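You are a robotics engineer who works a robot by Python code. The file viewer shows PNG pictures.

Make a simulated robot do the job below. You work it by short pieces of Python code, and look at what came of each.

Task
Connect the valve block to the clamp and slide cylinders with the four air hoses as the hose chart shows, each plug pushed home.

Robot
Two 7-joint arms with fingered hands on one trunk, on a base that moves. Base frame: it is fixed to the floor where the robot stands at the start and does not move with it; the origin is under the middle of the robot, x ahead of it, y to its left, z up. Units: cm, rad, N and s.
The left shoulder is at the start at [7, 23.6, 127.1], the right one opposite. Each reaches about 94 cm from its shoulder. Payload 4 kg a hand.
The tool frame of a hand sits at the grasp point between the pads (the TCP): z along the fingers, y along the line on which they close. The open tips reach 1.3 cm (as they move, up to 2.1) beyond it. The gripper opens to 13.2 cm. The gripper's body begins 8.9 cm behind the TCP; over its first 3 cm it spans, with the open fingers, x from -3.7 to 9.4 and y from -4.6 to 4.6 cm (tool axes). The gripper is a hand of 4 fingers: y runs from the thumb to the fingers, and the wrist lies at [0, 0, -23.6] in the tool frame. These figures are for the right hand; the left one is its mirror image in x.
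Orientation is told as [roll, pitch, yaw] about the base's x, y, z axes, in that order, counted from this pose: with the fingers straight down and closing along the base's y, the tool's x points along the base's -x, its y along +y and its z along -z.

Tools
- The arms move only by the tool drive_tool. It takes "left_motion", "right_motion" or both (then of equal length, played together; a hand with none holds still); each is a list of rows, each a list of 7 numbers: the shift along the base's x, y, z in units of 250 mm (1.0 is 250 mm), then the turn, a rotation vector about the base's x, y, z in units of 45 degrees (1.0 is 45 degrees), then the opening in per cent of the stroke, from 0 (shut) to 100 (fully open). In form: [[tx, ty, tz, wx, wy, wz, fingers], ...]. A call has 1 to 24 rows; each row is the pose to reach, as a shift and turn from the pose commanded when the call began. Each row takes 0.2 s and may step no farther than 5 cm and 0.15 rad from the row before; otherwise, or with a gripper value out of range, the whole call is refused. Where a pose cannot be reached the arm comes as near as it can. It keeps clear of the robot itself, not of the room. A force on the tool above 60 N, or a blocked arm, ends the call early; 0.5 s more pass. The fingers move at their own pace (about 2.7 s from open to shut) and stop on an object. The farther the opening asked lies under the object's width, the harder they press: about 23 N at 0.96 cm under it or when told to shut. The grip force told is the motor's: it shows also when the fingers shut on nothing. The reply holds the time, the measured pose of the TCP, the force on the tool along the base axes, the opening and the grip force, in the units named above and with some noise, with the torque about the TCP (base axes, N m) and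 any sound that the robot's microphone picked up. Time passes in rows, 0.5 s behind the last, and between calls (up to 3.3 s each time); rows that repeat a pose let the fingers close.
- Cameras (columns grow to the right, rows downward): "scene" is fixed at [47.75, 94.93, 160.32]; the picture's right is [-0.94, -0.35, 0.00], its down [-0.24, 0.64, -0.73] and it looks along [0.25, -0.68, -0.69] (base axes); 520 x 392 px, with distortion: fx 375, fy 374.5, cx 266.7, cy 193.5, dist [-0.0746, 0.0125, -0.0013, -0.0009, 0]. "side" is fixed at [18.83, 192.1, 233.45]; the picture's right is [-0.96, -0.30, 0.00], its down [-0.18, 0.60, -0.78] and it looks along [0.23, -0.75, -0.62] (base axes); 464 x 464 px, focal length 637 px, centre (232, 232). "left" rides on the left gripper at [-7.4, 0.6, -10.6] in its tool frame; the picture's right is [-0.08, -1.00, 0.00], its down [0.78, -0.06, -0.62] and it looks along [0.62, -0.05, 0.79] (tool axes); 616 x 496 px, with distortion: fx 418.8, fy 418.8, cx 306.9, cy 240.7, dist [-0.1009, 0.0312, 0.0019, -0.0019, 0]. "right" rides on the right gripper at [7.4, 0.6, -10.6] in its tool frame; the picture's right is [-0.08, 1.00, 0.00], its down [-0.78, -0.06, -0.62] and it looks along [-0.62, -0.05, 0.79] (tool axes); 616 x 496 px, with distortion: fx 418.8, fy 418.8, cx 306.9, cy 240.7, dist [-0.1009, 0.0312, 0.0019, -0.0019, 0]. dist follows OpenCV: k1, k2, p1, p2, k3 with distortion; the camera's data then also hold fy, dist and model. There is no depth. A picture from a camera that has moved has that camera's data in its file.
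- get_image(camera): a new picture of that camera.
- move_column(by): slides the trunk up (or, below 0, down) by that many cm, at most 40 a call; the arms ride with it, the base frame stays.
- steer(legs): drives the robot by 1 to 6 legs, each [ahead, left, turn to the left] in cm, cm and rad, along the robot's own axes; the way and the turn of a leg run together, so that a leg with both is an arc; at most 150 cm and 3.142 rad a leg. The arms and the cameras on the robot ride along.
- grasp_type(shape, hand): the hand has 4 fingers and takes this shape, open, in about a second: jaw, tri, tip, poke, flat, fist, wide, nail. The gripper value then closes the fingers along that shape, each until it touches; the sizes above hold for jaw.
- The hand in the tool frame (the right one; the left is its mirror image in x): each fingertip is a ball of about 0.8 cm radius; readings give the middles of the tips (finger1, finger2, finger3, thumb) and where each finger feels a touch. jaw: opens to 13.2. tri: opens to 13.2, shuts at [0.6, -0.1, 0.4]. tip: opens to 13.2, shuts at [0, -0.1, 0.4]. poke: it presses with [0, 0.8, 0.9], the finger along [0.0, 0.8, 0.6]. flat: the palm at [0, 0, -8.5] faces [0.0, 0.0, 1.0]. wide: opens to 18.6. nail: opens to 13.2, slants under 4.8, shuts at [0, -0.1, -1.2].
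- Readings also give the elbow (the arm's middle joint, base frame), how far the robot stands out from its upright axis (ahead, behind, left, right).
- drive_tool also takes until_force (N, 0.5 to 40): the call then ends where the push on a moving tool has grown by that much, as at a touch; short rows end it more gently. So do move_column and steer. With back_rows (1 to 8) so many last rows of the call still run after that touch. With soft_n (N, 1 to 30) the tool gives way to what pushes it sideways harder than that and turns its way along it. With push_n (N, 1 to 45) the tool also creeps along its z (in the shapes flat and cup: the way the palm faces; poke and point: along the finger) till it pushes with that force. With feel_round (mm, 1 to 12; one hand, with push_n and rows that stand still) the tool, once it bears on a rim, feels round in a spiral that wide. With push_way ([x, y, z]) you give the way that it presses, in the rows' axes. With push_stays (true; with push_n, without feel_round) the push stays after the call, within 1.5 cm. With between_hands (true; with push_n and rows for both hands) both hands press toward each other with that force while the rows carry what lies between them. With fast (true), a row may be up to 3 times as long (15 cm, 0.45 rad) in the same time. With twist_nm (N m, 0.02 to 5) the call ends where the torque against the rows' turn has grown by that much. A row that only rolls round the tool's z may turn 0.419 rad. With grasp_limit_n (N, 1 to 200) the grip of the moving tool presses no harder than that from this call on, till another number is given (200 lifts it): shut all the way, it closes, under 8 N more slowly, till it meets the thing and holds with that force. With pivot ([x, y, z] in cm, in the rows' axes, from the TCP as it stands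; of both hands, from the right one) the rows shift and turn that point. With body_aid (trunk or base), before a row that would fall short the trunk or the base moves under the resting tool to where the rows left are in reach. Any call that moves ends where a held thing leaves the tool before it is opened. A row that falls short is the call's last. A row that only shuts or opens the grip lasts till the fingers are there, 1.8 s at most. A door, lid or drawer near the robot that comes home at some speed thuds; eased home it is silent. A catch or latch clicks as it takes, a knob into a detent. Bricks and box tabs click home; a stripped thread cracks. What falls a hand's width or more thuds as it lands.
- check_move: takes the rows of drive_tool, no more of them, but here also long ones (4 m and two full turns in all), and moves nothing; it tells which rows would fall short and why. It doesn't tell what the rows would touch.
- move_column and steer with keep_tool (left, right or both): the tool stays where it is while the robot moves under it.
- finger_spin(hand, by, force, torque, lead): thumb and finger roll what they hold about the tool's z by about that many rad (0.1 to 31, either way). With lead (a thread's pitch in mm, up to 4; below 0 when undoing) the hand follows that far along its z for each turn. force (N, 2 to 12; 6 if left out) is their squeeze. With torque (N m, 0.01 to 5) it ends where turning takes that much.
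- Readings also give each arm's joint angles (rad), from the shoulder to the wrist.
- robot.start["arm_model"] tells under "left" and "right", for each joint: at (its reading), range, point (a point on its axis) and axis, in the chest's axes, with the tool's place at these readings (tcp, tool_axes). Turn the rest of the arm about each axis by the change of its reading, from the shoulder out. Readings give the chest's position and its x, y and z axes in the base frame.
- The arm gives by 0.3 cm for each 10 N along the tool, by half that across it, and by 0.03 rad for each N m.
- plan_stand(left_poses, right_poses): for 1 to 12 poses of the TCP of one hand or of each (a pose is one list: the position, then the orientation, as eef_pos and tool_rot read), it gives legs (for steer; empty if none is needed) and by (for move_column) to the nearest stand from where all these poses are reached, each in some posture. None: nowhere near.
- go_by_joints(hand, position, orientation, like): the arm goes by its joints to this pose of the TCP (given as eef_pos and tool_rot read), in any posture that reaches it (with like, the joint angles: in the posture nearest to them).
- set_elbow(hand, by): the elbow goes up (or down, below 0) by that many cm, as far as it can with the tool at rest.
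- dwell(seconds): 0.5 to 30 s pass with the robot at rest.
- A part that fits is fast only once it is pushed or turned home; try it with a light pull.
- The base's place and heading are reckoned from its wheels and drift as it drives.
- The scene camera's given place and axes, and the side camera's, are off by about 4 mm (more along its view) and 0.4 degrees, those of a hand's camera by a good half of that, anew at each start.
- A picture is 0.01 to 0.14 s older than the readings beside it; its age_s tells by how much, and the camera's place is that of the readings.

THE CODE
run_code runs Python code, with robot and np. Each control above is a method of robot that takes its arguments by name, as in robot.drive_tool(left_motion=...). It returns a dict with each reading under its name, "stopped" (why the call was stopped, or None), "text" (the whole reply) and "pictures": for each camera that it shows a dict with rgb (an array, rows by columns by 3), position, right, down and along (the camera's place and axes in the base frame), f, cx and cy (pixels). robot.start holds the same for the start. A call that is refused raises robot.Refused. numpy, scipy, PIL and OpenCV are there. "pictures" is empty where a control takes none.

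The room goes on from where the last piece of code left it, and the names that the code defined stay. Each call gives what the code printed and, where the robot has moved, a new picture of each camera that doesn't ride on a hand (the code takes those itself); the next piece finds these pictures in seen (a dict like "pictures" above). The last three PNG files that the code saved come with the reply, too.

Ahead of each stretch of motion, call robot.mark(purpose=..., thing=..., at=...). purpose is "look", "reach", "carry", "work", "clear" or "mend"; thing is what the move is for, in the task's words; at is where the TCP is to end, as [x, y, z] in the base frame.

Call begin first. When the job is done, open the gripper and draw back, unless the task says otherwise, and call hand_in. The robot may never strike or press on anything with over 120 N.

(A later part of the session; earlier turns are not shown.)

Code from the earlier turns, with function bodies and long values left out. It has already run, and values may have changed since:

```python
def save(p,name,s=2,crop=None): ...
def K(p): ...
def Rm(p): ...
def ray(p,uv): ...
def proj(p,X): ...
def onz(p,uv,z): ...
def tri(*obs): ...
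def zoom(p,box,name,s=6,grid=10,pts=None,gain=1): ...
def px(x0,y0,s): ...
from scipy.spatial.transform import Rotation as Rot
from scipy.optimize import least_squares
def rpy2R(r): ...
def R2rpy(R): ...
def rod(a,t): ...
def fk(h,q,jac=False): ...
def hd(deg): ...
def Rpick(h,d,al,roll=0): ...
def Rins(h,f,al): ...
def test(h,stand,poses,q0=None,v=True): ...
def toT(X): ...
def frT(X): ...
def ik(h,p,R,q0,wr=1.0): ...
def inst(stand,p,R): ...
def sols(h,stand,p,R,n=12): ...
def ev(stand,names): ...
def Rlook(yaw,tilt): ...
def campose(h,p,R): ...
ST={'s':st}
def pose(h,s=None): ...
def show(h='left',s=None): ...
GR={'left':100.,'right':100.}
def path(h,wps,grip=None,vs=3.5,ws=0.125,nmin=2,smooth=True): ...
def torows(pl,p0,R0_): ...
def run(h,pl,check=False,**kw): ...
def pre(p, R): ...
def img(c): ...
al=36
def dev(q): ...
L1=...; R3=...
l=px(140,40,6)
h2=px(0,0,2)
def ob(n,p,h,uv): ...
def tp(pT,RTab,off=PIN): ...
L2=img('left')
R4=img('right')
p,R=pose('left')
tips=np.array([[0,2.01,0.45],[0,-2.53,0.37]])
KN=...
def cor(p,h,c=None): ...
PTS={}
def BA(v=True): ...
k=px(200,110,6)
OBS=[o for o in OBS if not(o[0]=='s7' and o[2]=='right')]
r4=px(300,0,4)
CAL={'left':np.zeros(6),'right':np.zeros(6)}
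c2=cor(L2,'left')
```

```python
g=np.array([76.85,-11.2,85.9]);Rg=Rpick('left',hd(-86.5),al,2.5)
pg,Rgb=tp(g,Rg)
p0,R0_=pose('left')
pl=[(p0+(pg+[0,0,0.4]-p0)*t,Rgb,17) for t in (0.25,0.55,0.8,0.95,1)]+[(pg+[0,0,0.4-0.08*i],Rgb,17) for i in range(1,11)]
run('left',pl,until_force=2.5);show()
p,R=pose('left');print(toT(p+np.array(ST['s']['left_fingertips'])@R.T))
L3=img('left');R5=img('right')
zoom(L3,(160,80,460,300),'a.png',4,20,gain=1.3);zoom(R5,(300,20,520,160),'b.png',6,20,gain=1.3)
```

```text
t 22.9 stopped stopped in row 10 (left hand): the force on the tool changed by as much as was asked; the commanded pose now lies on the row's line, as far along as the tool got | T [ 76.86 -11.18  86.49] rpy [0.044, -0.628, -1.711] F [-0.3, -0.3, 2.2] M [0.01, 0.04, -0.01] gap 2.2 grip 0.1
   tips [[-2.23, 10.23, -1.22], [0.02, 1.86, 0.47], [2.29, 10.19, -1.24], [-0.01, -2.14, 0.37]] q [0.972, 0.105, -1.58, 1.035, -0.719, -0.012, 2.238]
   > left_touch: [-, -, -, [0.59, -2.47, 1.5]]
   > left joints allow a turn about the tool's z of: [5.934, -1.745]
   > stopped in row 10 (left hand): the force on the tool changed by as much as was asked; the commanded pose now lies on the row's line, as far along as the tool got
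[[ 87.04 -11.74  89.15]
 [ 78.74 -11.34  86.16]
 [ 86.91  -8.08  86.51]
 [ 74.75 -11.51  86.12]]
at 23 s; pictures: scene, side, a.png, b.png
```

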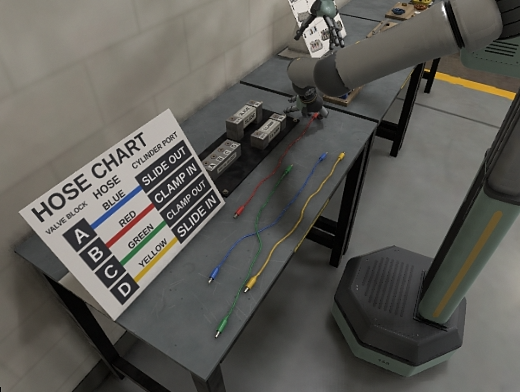

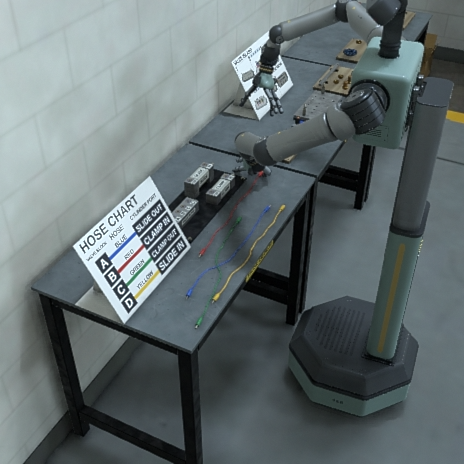

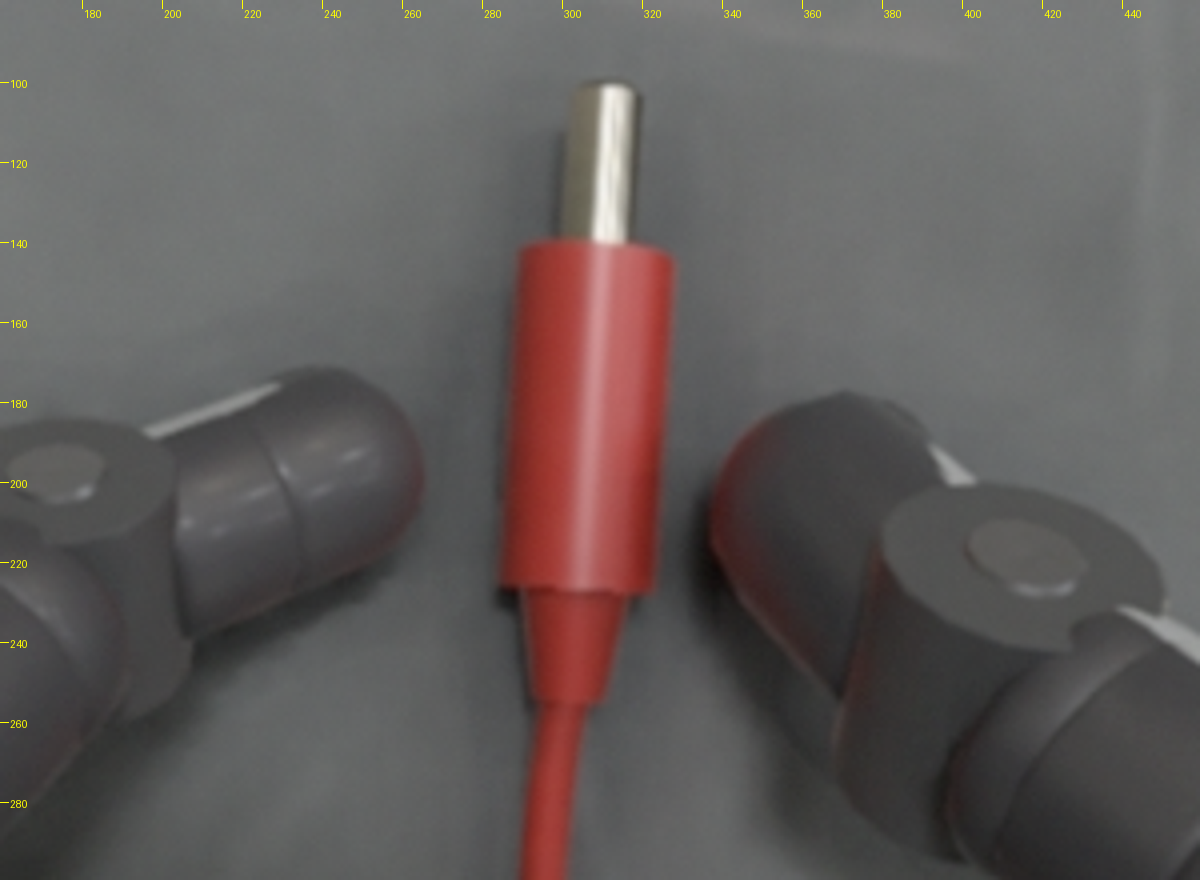

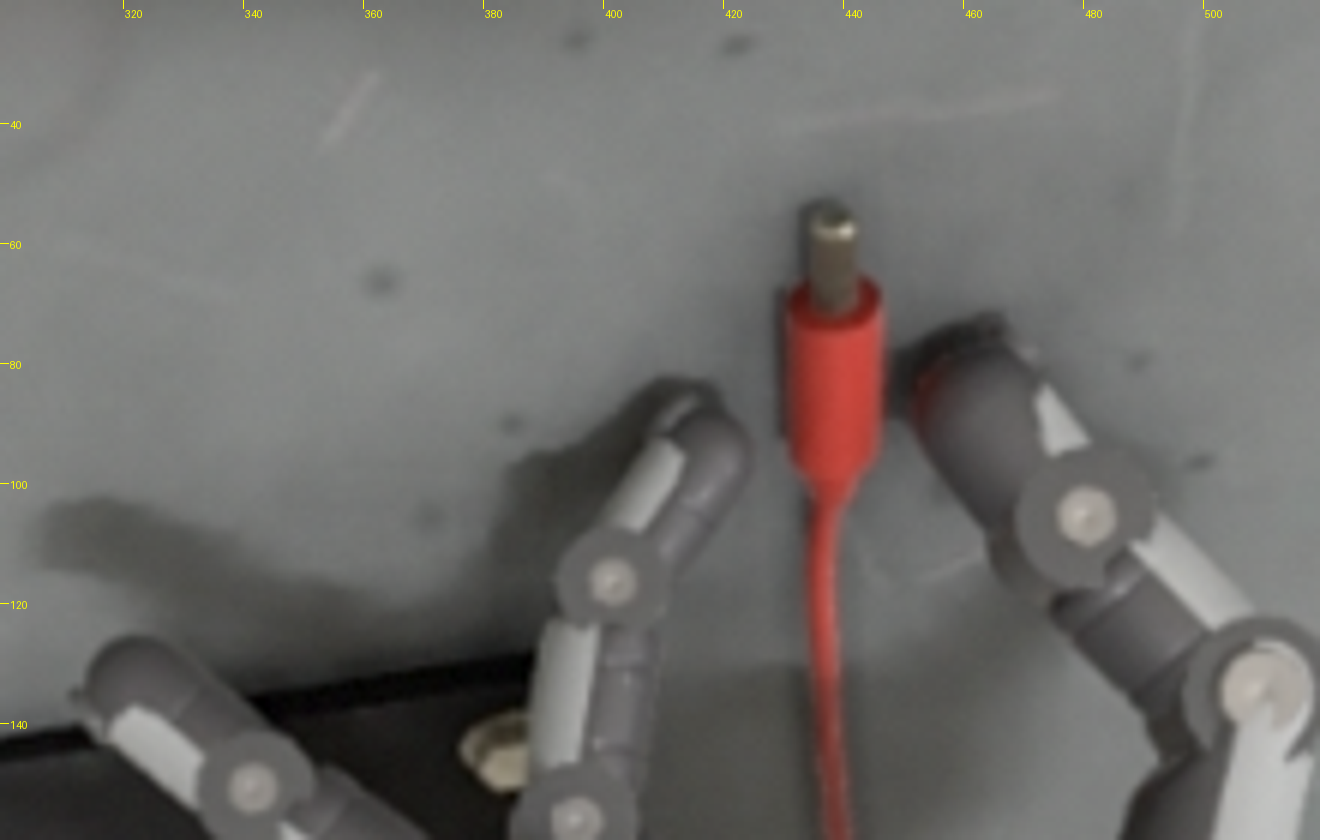

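```python
p0,R0_=pose('left')
run('left',[(p0,R0_,0)]*3,grasp_limit_n=15);show()
p,R=pose('left');print(toT(p+np.array(ST['s']['left_fingertips'])@R.T))
L4=img('left');R6=img('right')
zoom(L4,(160,80,460,300),'a.png',4,20,gain=1.3);zoom(R6,(300,20,520,160),'b.png',6,20,gain=1.3)
```

```text
t 24.8 stopped None | T [ 76.89 -11.2   86.5 ] rpy [0.049, -0.628, -1.714] F [0.6, -1.0, 1.1] M [-0.01, -0.11, 0.02] gap 0.68 grip 8.1
   tips [[-2.22, 8.57, -0.06], [0.02, 1.06, 0.49], [2.36, 8.73, -0.15], [-0.03, -1.18, 0.27]] q [0.972, 0.106, -1.58, 1.038, -0.716, -0.016, 2.238]
   > left_mean force: [-0.13, 0.0, 1.25]
   > left_touch: [-, [0.18, 0.59, 0.69], [2.77, 8.66, 0.54], [0.23, -0.59, 0.65]]
   > right_mean force: [-0.16, 0.09, 0.05]
   > left joints allow a turn about the tool's z of: [5.934, -1.745]
[[ 85.48 -12.52  88.19]
 [ 77.98 -11.42  86.13]
 [ 85.55  -8.76  85.58]
 [ 75.73 -11.45  86.25]]
at 25 s; pictures: scene, side, a.png, b.png
```

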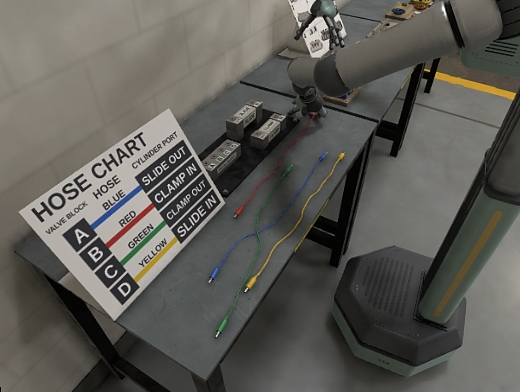

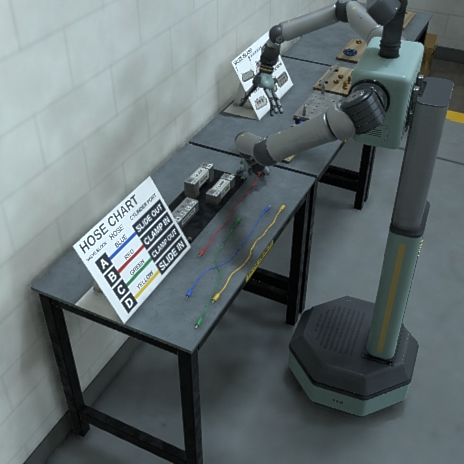

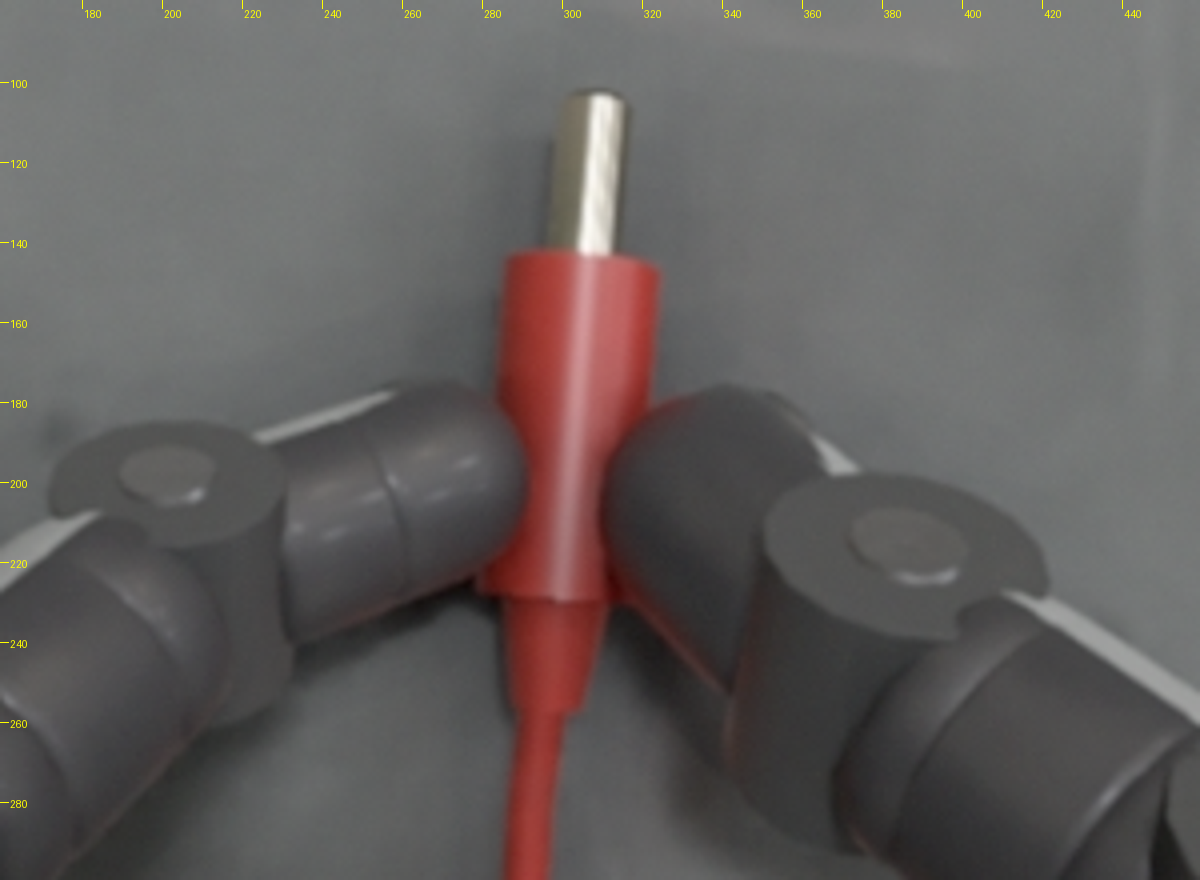

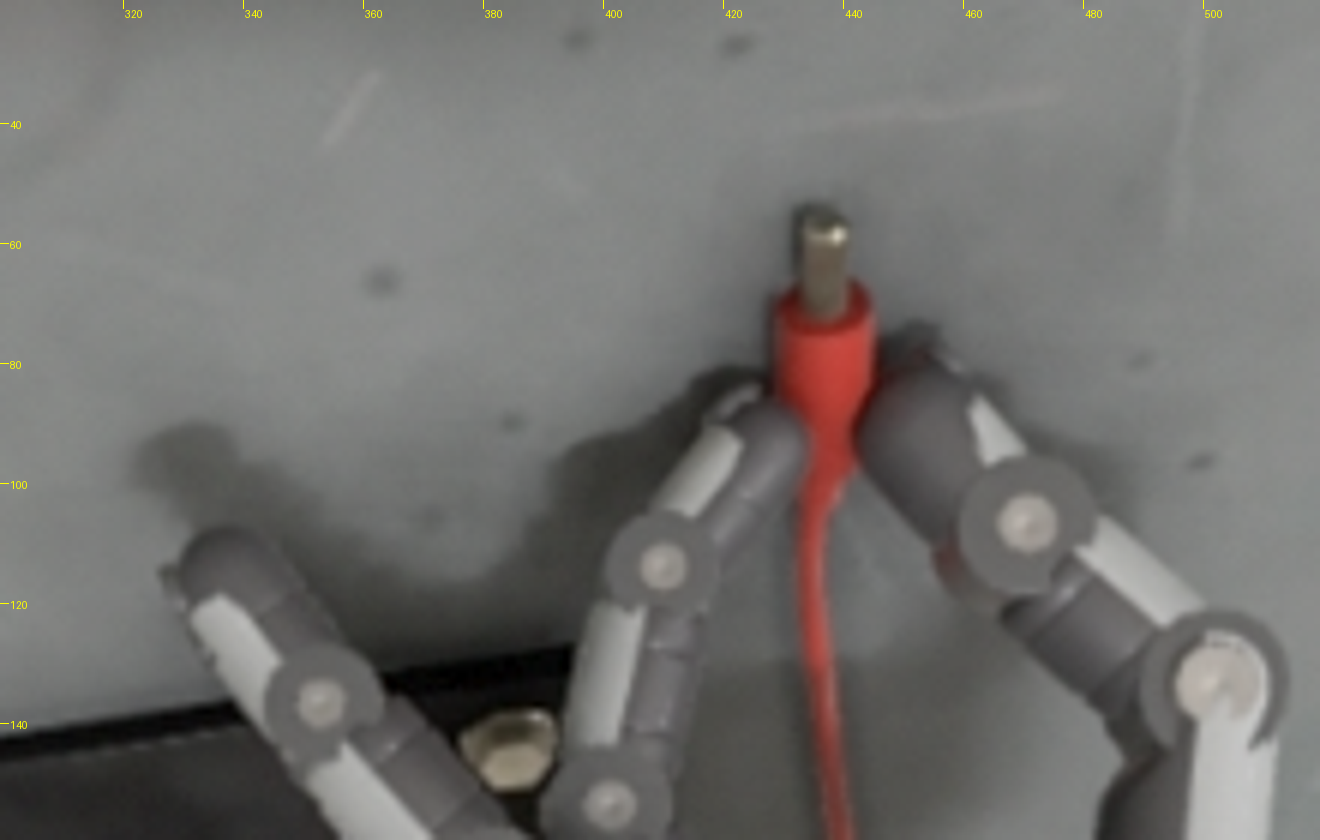

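```python
robot.mark(purpose='carry',thing='red hose plug to CLAMP IN',at=frT([85.7,2.2,93.5]).tolist())
p0,R0_=pose('left')
run('left',[(p0+[0,0,z],R0_,0) for z in (0.4,1.2,2.4,4,6,8,9)]);show()
L5=img('left');R7=img('right')
zoom(L5,(160,80,460,300),'a.png',4,20,gain=1.3);zoom(R7,(300,60,600,300),'b.png',4,20,gain=1.3)
```

```text
t 25.9 stopped stopped in row 4 (left hand): the held thing left the tool; the commanded pose is now the measured one | T [ 76.81 -11.04  88.  ] rpy [0.047, -0.628, -1.714] F [0.3, 0.2, 0.0] M [0.02, 0.01, 0.02] gap 0.01 grip 7.2
   tips [[-2.31, 10.19, -1.16], [-0.04, 0.72, 0.55], [2.33, 10.11, -1.13], [-0.04, -0.82, 0.41]] q [0.981, 0.129, -1.553, 1.089, -0.745, -0.04, 2.253]
   > left joints allow a turn about the tool's z of: [6.109, -1.571]
   > stopped in row 4 (left hand): the held thing left the tool; the commanded pose is now the measured one
at 26 s; pictures: scene, side, a.png, b.png
```

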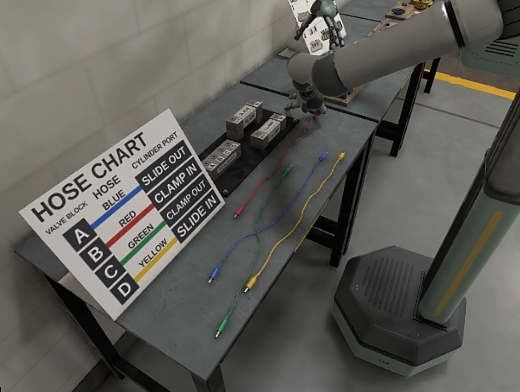

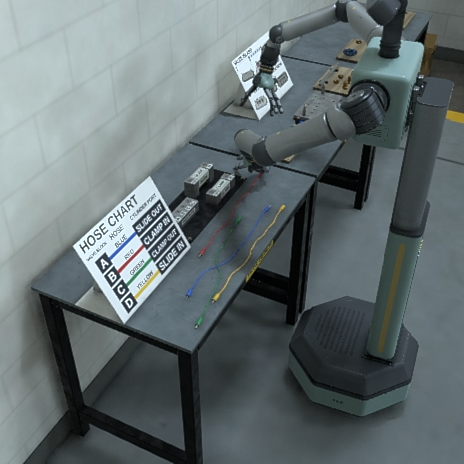

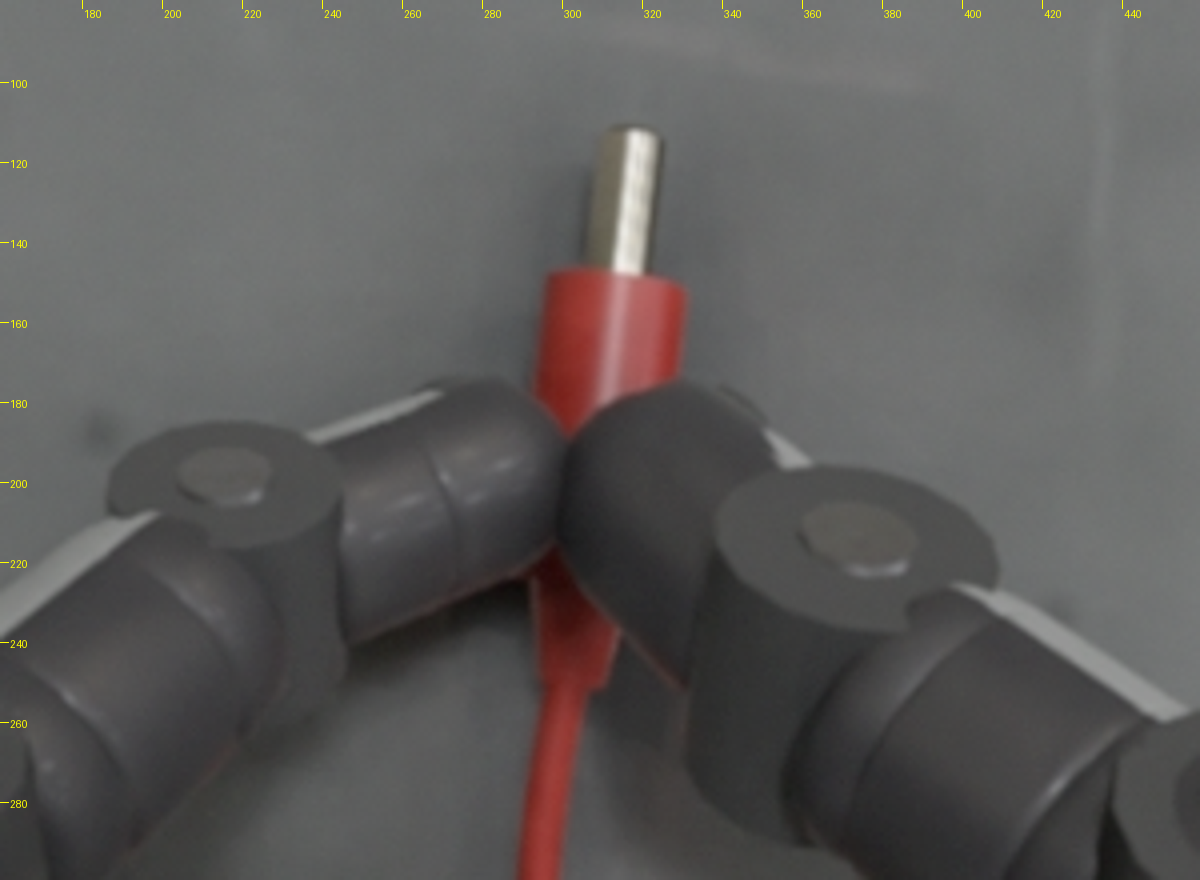

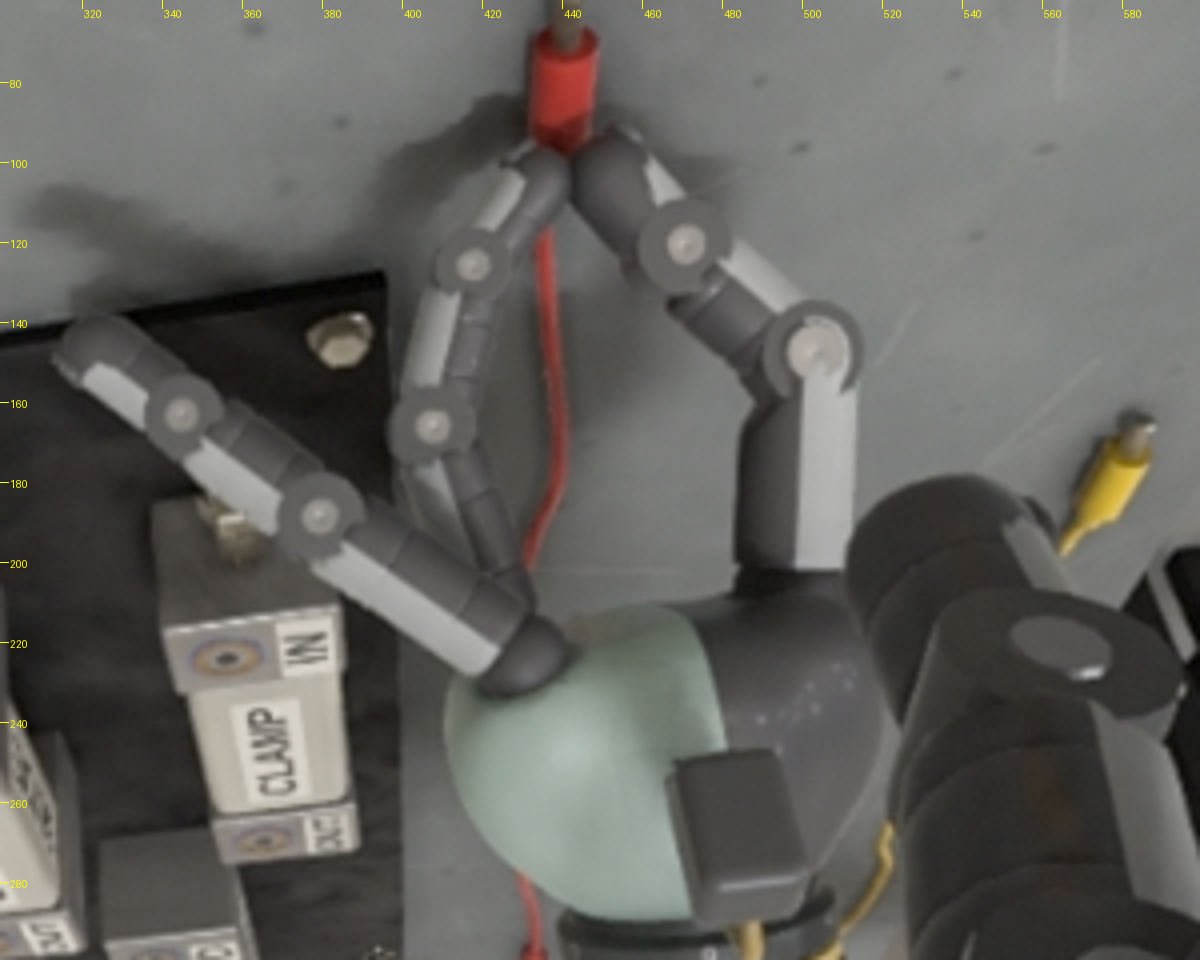

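```python
robot.mark(purpose='mend',thing='red hose, right plug (slipped from the pinch)',at=frT([76.8,-11.3,86]).tolist())
ST['s']=robot.grasp_type(shape='nail',hand='left');show()
GR['left']=100
p0,R0_=pose('left')
run('left',[(p0+[0,0,0.2*min(i,3)],R0_,18) for i in range(1,11)]);show()
L6=img('left');R8=img('right')
zoom(L6,(100,60,520,380),'a.png',3,20,gain=1.3);zoom(R8,(300,40,560,260),'b.png',5,20,gain=1.3)
```

```text
t 26.9 stopped None | T [ 76.85 -11.08  88.01] rpy [0.047, -0.628, -1.714] F [-0.1, 0.4, -0.1] M [-0.02, 0.02, -0.02] gap 13.21 grip 0.1
   tips [[-2.32, 10.0, -1.07], [-0.09, 6.99, 0.83], [2.3, 10.3, -1.29], [0.0, -6.79, 0.65]] q [0.983, 0.127, -1.553, 1.086, -0.745, -0.038, 2.253]
t 29.4 stopped None | T [ 77.08 -11.04  88.56] rpy [0.047, -0.628, -1.714] F [0.2, 0.8, -0.6] M [0.01, 0.0, 0.0] gap 2.64 grip 1.6
   tips [[-2.4, 9.92, -0.91], [-0.03, 1.85, -1.07], [2.33, 10.32, -1.25], [-0.08, -2.41, -1.21]] q [0.988, 0.133, -1.548, 1.101, -0.756, -0.044, 2.26]
   > left_mean force: [0.01, 0.25, -0.16]
   > right_mean force: [0.11, -0.02, 0.16]
   > left joints allow a turn about the tool's z of: [6.109, -1.571]
at 29 s; pictures: scene, side, a.png, b.png
```

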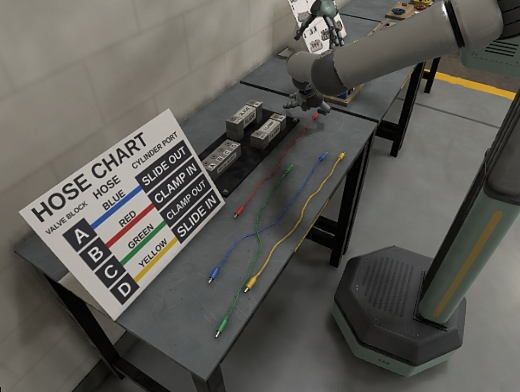

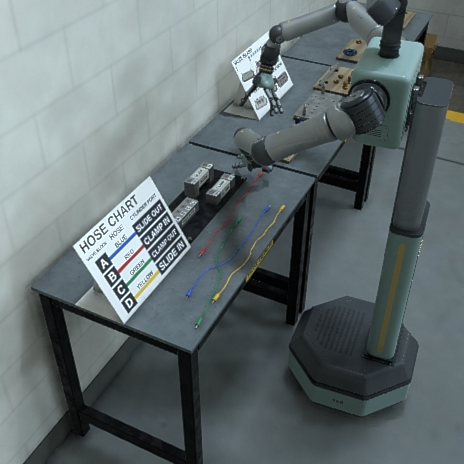

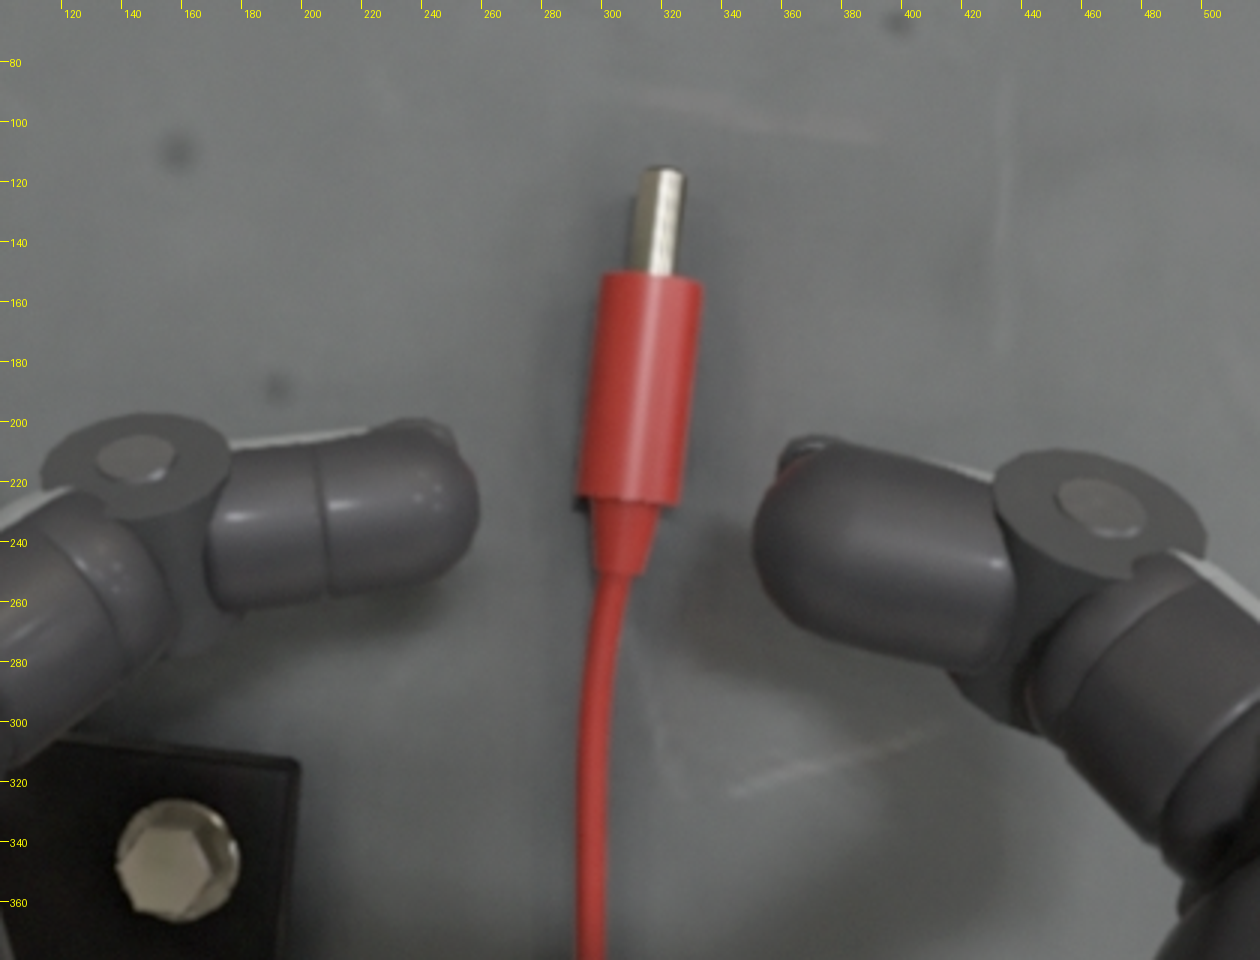

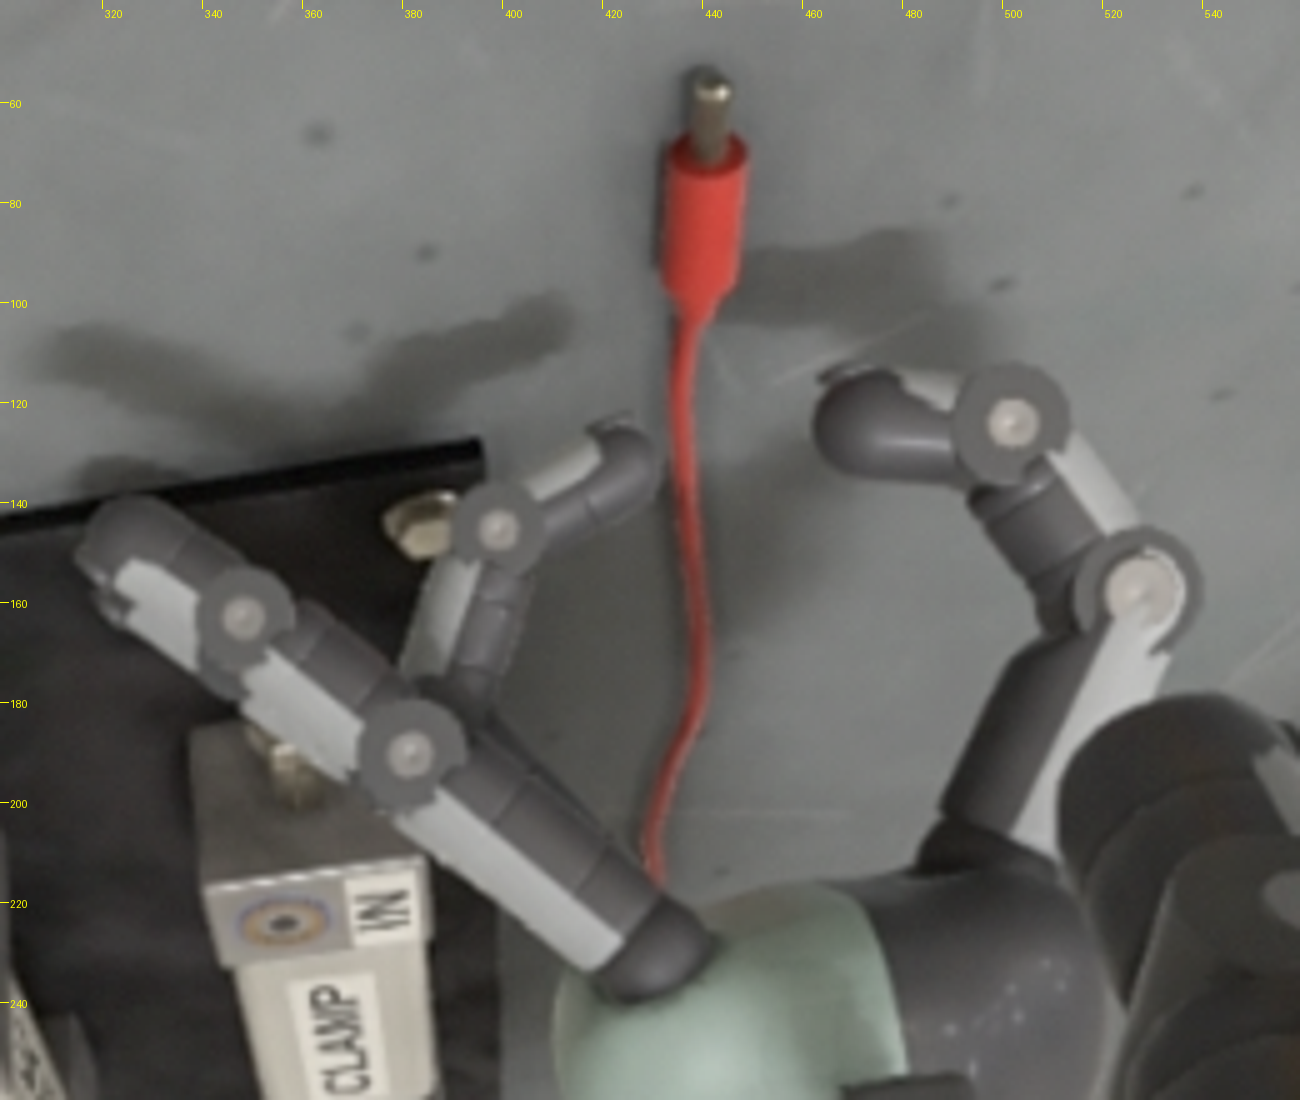

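```python
TZ=84.82
ZK={f's{i}':TZ for i in range(1,8)}
def BA(v=True):
    names=sorted({o[0] for o in OBS if sum(x[0]==o[0] for x in OBS)>1})
    pics=[];[pics.append(o[1]) for o in OBS if not any(o[1] is x for x in pics)];[pics.append(o[0]) for o in KN if not any(o[0] is x for x in pics)]
    idx=lambda p:[i for i,x in enumerate(pics) if x is p][0]
    X0=[PTS[n] if n in PTS else tri(*[(cor(o[1],o[2]),o[3]) for o in OBS if o[0]==n])[0] for n in names]
    x0=np.r_[CAL['left'],CAL['right'],np.zeros(6*len(pics)),np.ravel(X0)];sg=np.r_[[.22,.22,.35],[.004]*3];sp=np.r_[[.025]*3,[.001]*3]
    use=[(names.index(o[0]),idx(o[1]),o[2],o[3]) for o in OBS if o[0] in names];usek=[(idx(o[0]),)+o[1:] for o in KN]
    hand={u[1]:u[2] for u in use};hand.update({u[0]:u[1] for u in usek})
    zk=[(i,ZK[n]) for i,n in enumerate(names) if n in ZK]
    def f(x):
        c={'left':x[:6],'right':x[6:12]};dp=x[12:12+6*len(pics)].reshape(-1,6);X=x[12+6*len(pics):].reshape(-1,3)
        cp={i:cor(pics[i],h,c[h]+dp[i]) for i,h in hand.items()}
        r=[(proj(cp[i],X[k])-uv)/0.6 for k,i,h,uv in use]+[(proj(cp[i],Xk)-uv)/s for i,h,Xk,uv,s in usek]
        return np.r_[np.ravel(r),x[:6]/sg,x[6:12]/sg,(dp/sp).ravel(),[(X[i,2]-z)/0.08 for i,z in zk]]
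    s=least_squares(f,x0,loss='soft_l1',f_scale=2,x_scale='jac',max_nfev=30);x=s.x
    CAL['left'],CAL['right']=x[:6].copy(),x[6:12].copy()
    for n,X in zip(names,x[12+6*len(pics):].reshape(-1,3)): PTS[n]=X
    if v:
        print({h:(c[:3].round(2),np.degrees(c[3:]).round(2)) for h,c in CAL.items()},'rms',np.sqrt(np.mean(s.fun[:2*len(use)]**2))*.6,'max',np.abs(s.fun[:2*len(use)]).max()*.6,'known',s.fun[2*len(use):2*len(use)+2*len(usek)].round(1))
        for n in names: print('  ',n,toT(PTS[n]))
k3=px(100,60,3)
ob('s1',L6,'left',k3(178,151));ob('s2',L6,'left',k3(277,389));ob('s5',L6,'left',k3(897,22))
BA()
c6=cor(L6,'left')
print(np.array([toT(onz(c6,k3(*q),TZ+0.62)) for q in [(665,167),(653,280),(629,500),(590,385),(692,395)]]))
```

```text
{'left': (array([0.08, 0.26, 0.49]), array([-0.01, -0.06, -0.06])), 'right': (array([-0.01, -0.2 , -0.22]), array([ 0.09,  0.04, -0.13]))} rms 0.2807641742357442 max 0.8983013468780854 known [ 0.1  0.1 -0.2 -0.3  0.2  0.2  0.5  0.9]
   CI [85.73  2.25 90.07]
   CO [85.64 14.63 90.12]
   Rf [ 76.94 -13.21  85.48]
   s1 [ 83.05 -14.23  84.79]
   s2 [ 81.38 -11.31  84.79]
   s3 [82.75 -9.66 84.81]
   s4 [ 78.26 -16.92  84.86]
   s5 [ 73.92 -16.97  84.87]
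   s6 [ 80.28 -17.4   84.88]
   s7 [ 65.86 -18.78  84.82]
[[ 76.68 -14.64  85.44]
 [ 76.67 -13.22  85.44]
 [ 76.65 -10.48  85.44]
 [ 77.3  -11.84  85.44]
 [ 76.03 -11.86  85.44]]
at 29 s; pictures: none, as the robot has not moved
```

```python
ST['s']=robot.grasp_type(shape='tip',hand='left');GR['left']=100
al=52
g=np.array([76.66,-11.3,86.0]);Rg=Rpick('left',hd(-89.5),al,2.8)
pg,Rgb=tp(g,Rg,np.array([0,-0.1,0.42]))
pl=path('left',[(pg+[0,0,1.8],Rgb)],grip=13,ws=0.03);print(len(pl))
run('left',pl+[pl[-1]]);show()
p0,R0_=pose('left')
pl=[(p0+(pg+[0,0,0.3]-p0)*t,Rgb,13) for t in (0.4,0.8,1)]+[(pg+[0,0,0.3-0.08*i],Rgb,13) for i in range(1,12)]
run('left',pl,until_force=5);show()
p,R=pose('left');print(toT(p+np.array(ST['s']['left_fingertips'])@R.T))
L7=img('left');R9=img('right')
zoom(L7,(160,80,460,300),'a.png',4,20,gain=1.3);zoom(R9,(300,20,520,160),'b.png',6,20,gain=1.3)
```

```text
11
t 33.1 stopped None | T [ 76.63 -10.93  87.97] rpy [0.078, -0.909, -1.786] F [0.5, -0.1, -0.4] M [-0.02, -0.02, -0.02] gap 1.76 grip 0.1
   tips [[-2.28, 9.96, -0.9], [0.01, 1.2, 0.44], [2.38, 10.05, -1.11], [-0.03, -1.87, 0.26]] q [0.883, 0.192, -1.499, 1.016, -0.607, 0.253, 2.065]
   > left joints allow a turn about the tool's z of: [5.934, -1.92]
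t 35.8 stopped stopped in row 11 (left hand): the force on the tool changed by as much as was asked; the commanded pose now lies on the row's line, as far along as the tool got | T [ 76.92 -11.02  86.45] rpy [0.088, -0.904, -1.798] F [0.3, 0.5, 1.1] M [-0.01, 0.02, 0.0] gap 1.72 grip 0.0
   tips [[-2.32, 10.3, -1.32], [0.01, 1.74, 0.46], [2.34, 10.14, -1.23], [-0.01, -1.8, 0.25]] q [0.874, 0.154, -1.515, 0.932, -0.6, 0.29, 2.028]
   > left_touch: [-, -, -, [0.63, -2.03, 1.5]]
   > left joints allow a turn about the tool's z of: [5.934, -1.92]
   > stopped in row 11 (left hand): the force on the tool changed by as much as was asked; the commanded pose now lies on the row's line, as far along as the tool got
[[ 87.07 -11.33  89.65]
 [ 78.68 -11.36  86.25]
 [ 87.09  -8.52  85.92]
 [ 75.14 -11.23  86.21]]
at 36 s; pictures: scene, side, a.png, b.png
```

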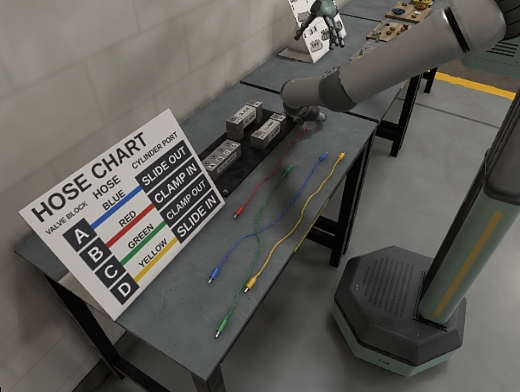

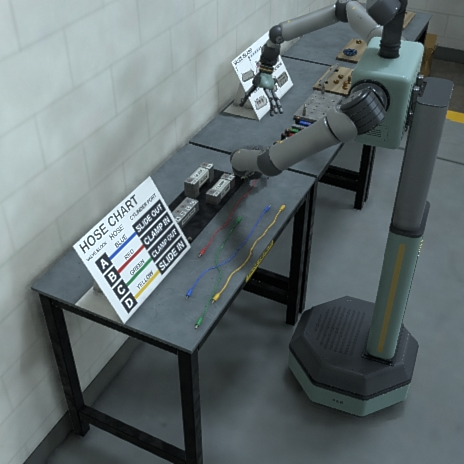

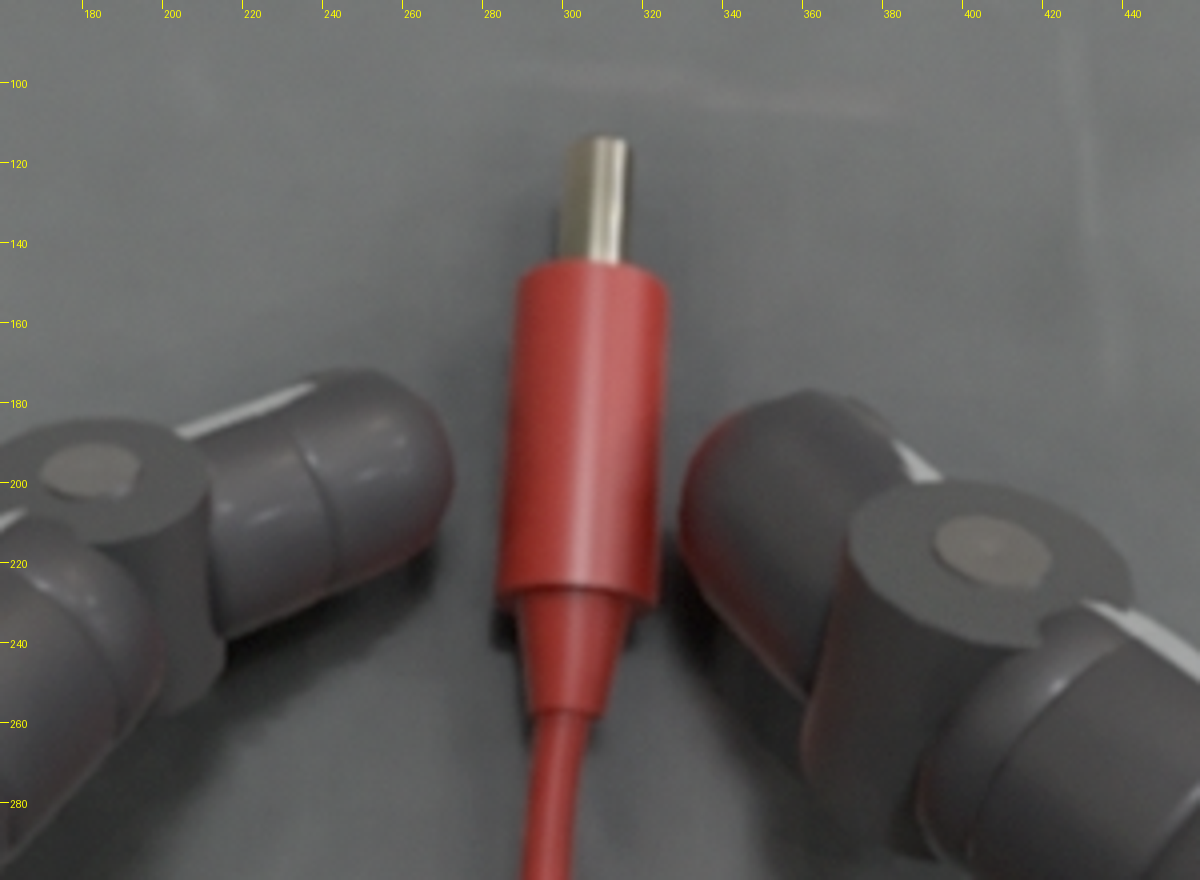

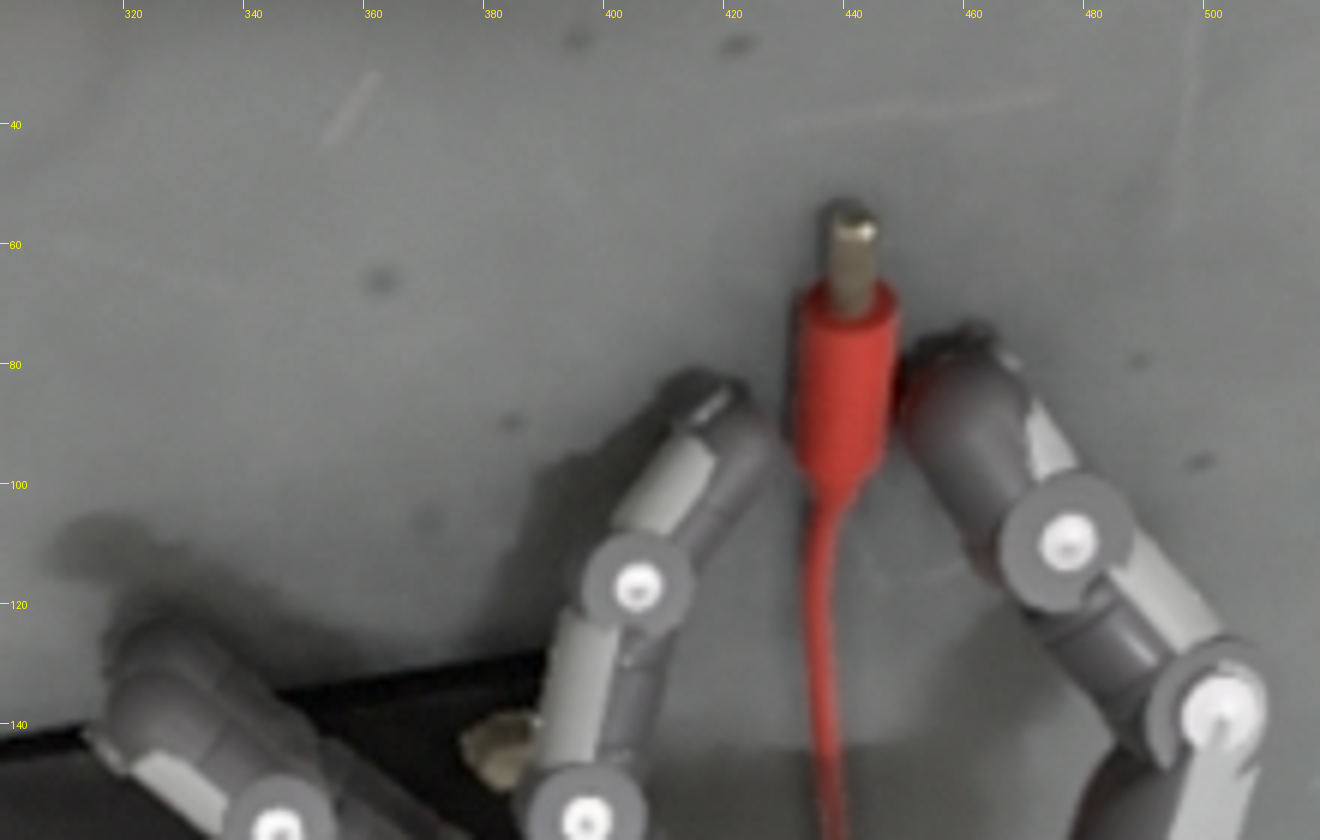

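```python
p0,R0_=pose('left')
pd=p0+frT([-0.15,0,-0.2])
s=run('left',[(pd,R0_,13)]*2+[(pd,R0_,0)]*3,grasp_limit_n=5);show()
p,R=pose('left');print(toT(p+np.array(ST['s']['left_fingertips'])@R.T))
L8=img('left');R10=img('right')
zoom(L8,(160,80,460,300),'a.png',4,20,gain=1.3);zoom(R10,(300,20,520,160),'b.png',6,20,gain=1.3)
```

```text
t 38.0 stopped None | T [ 76.61 -10.91  86.37] rpy [0.102, -0.902, -1.809] F [0.7, -0.6, 2.8] M [-0.02, -0.25, 0.06] gap 0.62 grip 5.0
   tips [[-2.21, 9.06, -0.25], [0.01, 1.1, 0.5], [2.23, 9.58, -0.63], [0.0, -1.3, 0.33]] q [0.869, 0.164, -1.511, 0.953, -0.593, 0.274, 2.026]
   > left_mean force: [0.02, -0.02, 3.2]
   > left_touch: [-, [0.12, 0.54, 0.63], [2.8, 9.45, -0.25], [0.35, -0.6, 0.53]]
   > right_mean force: [0.19, 0.12, 0.0]
   > left joints allow a turn about the tool's z of: [5.934, -1.92]
[[ 85.54 -12.01  88.83]
 [ 77.73 -11.28  86.12]
 [ 86.24  -8.96  85.61]
 [ 75.33 -11.17  86.08]]
at 38 s; pictures: scene, side, a.png, b.png
```

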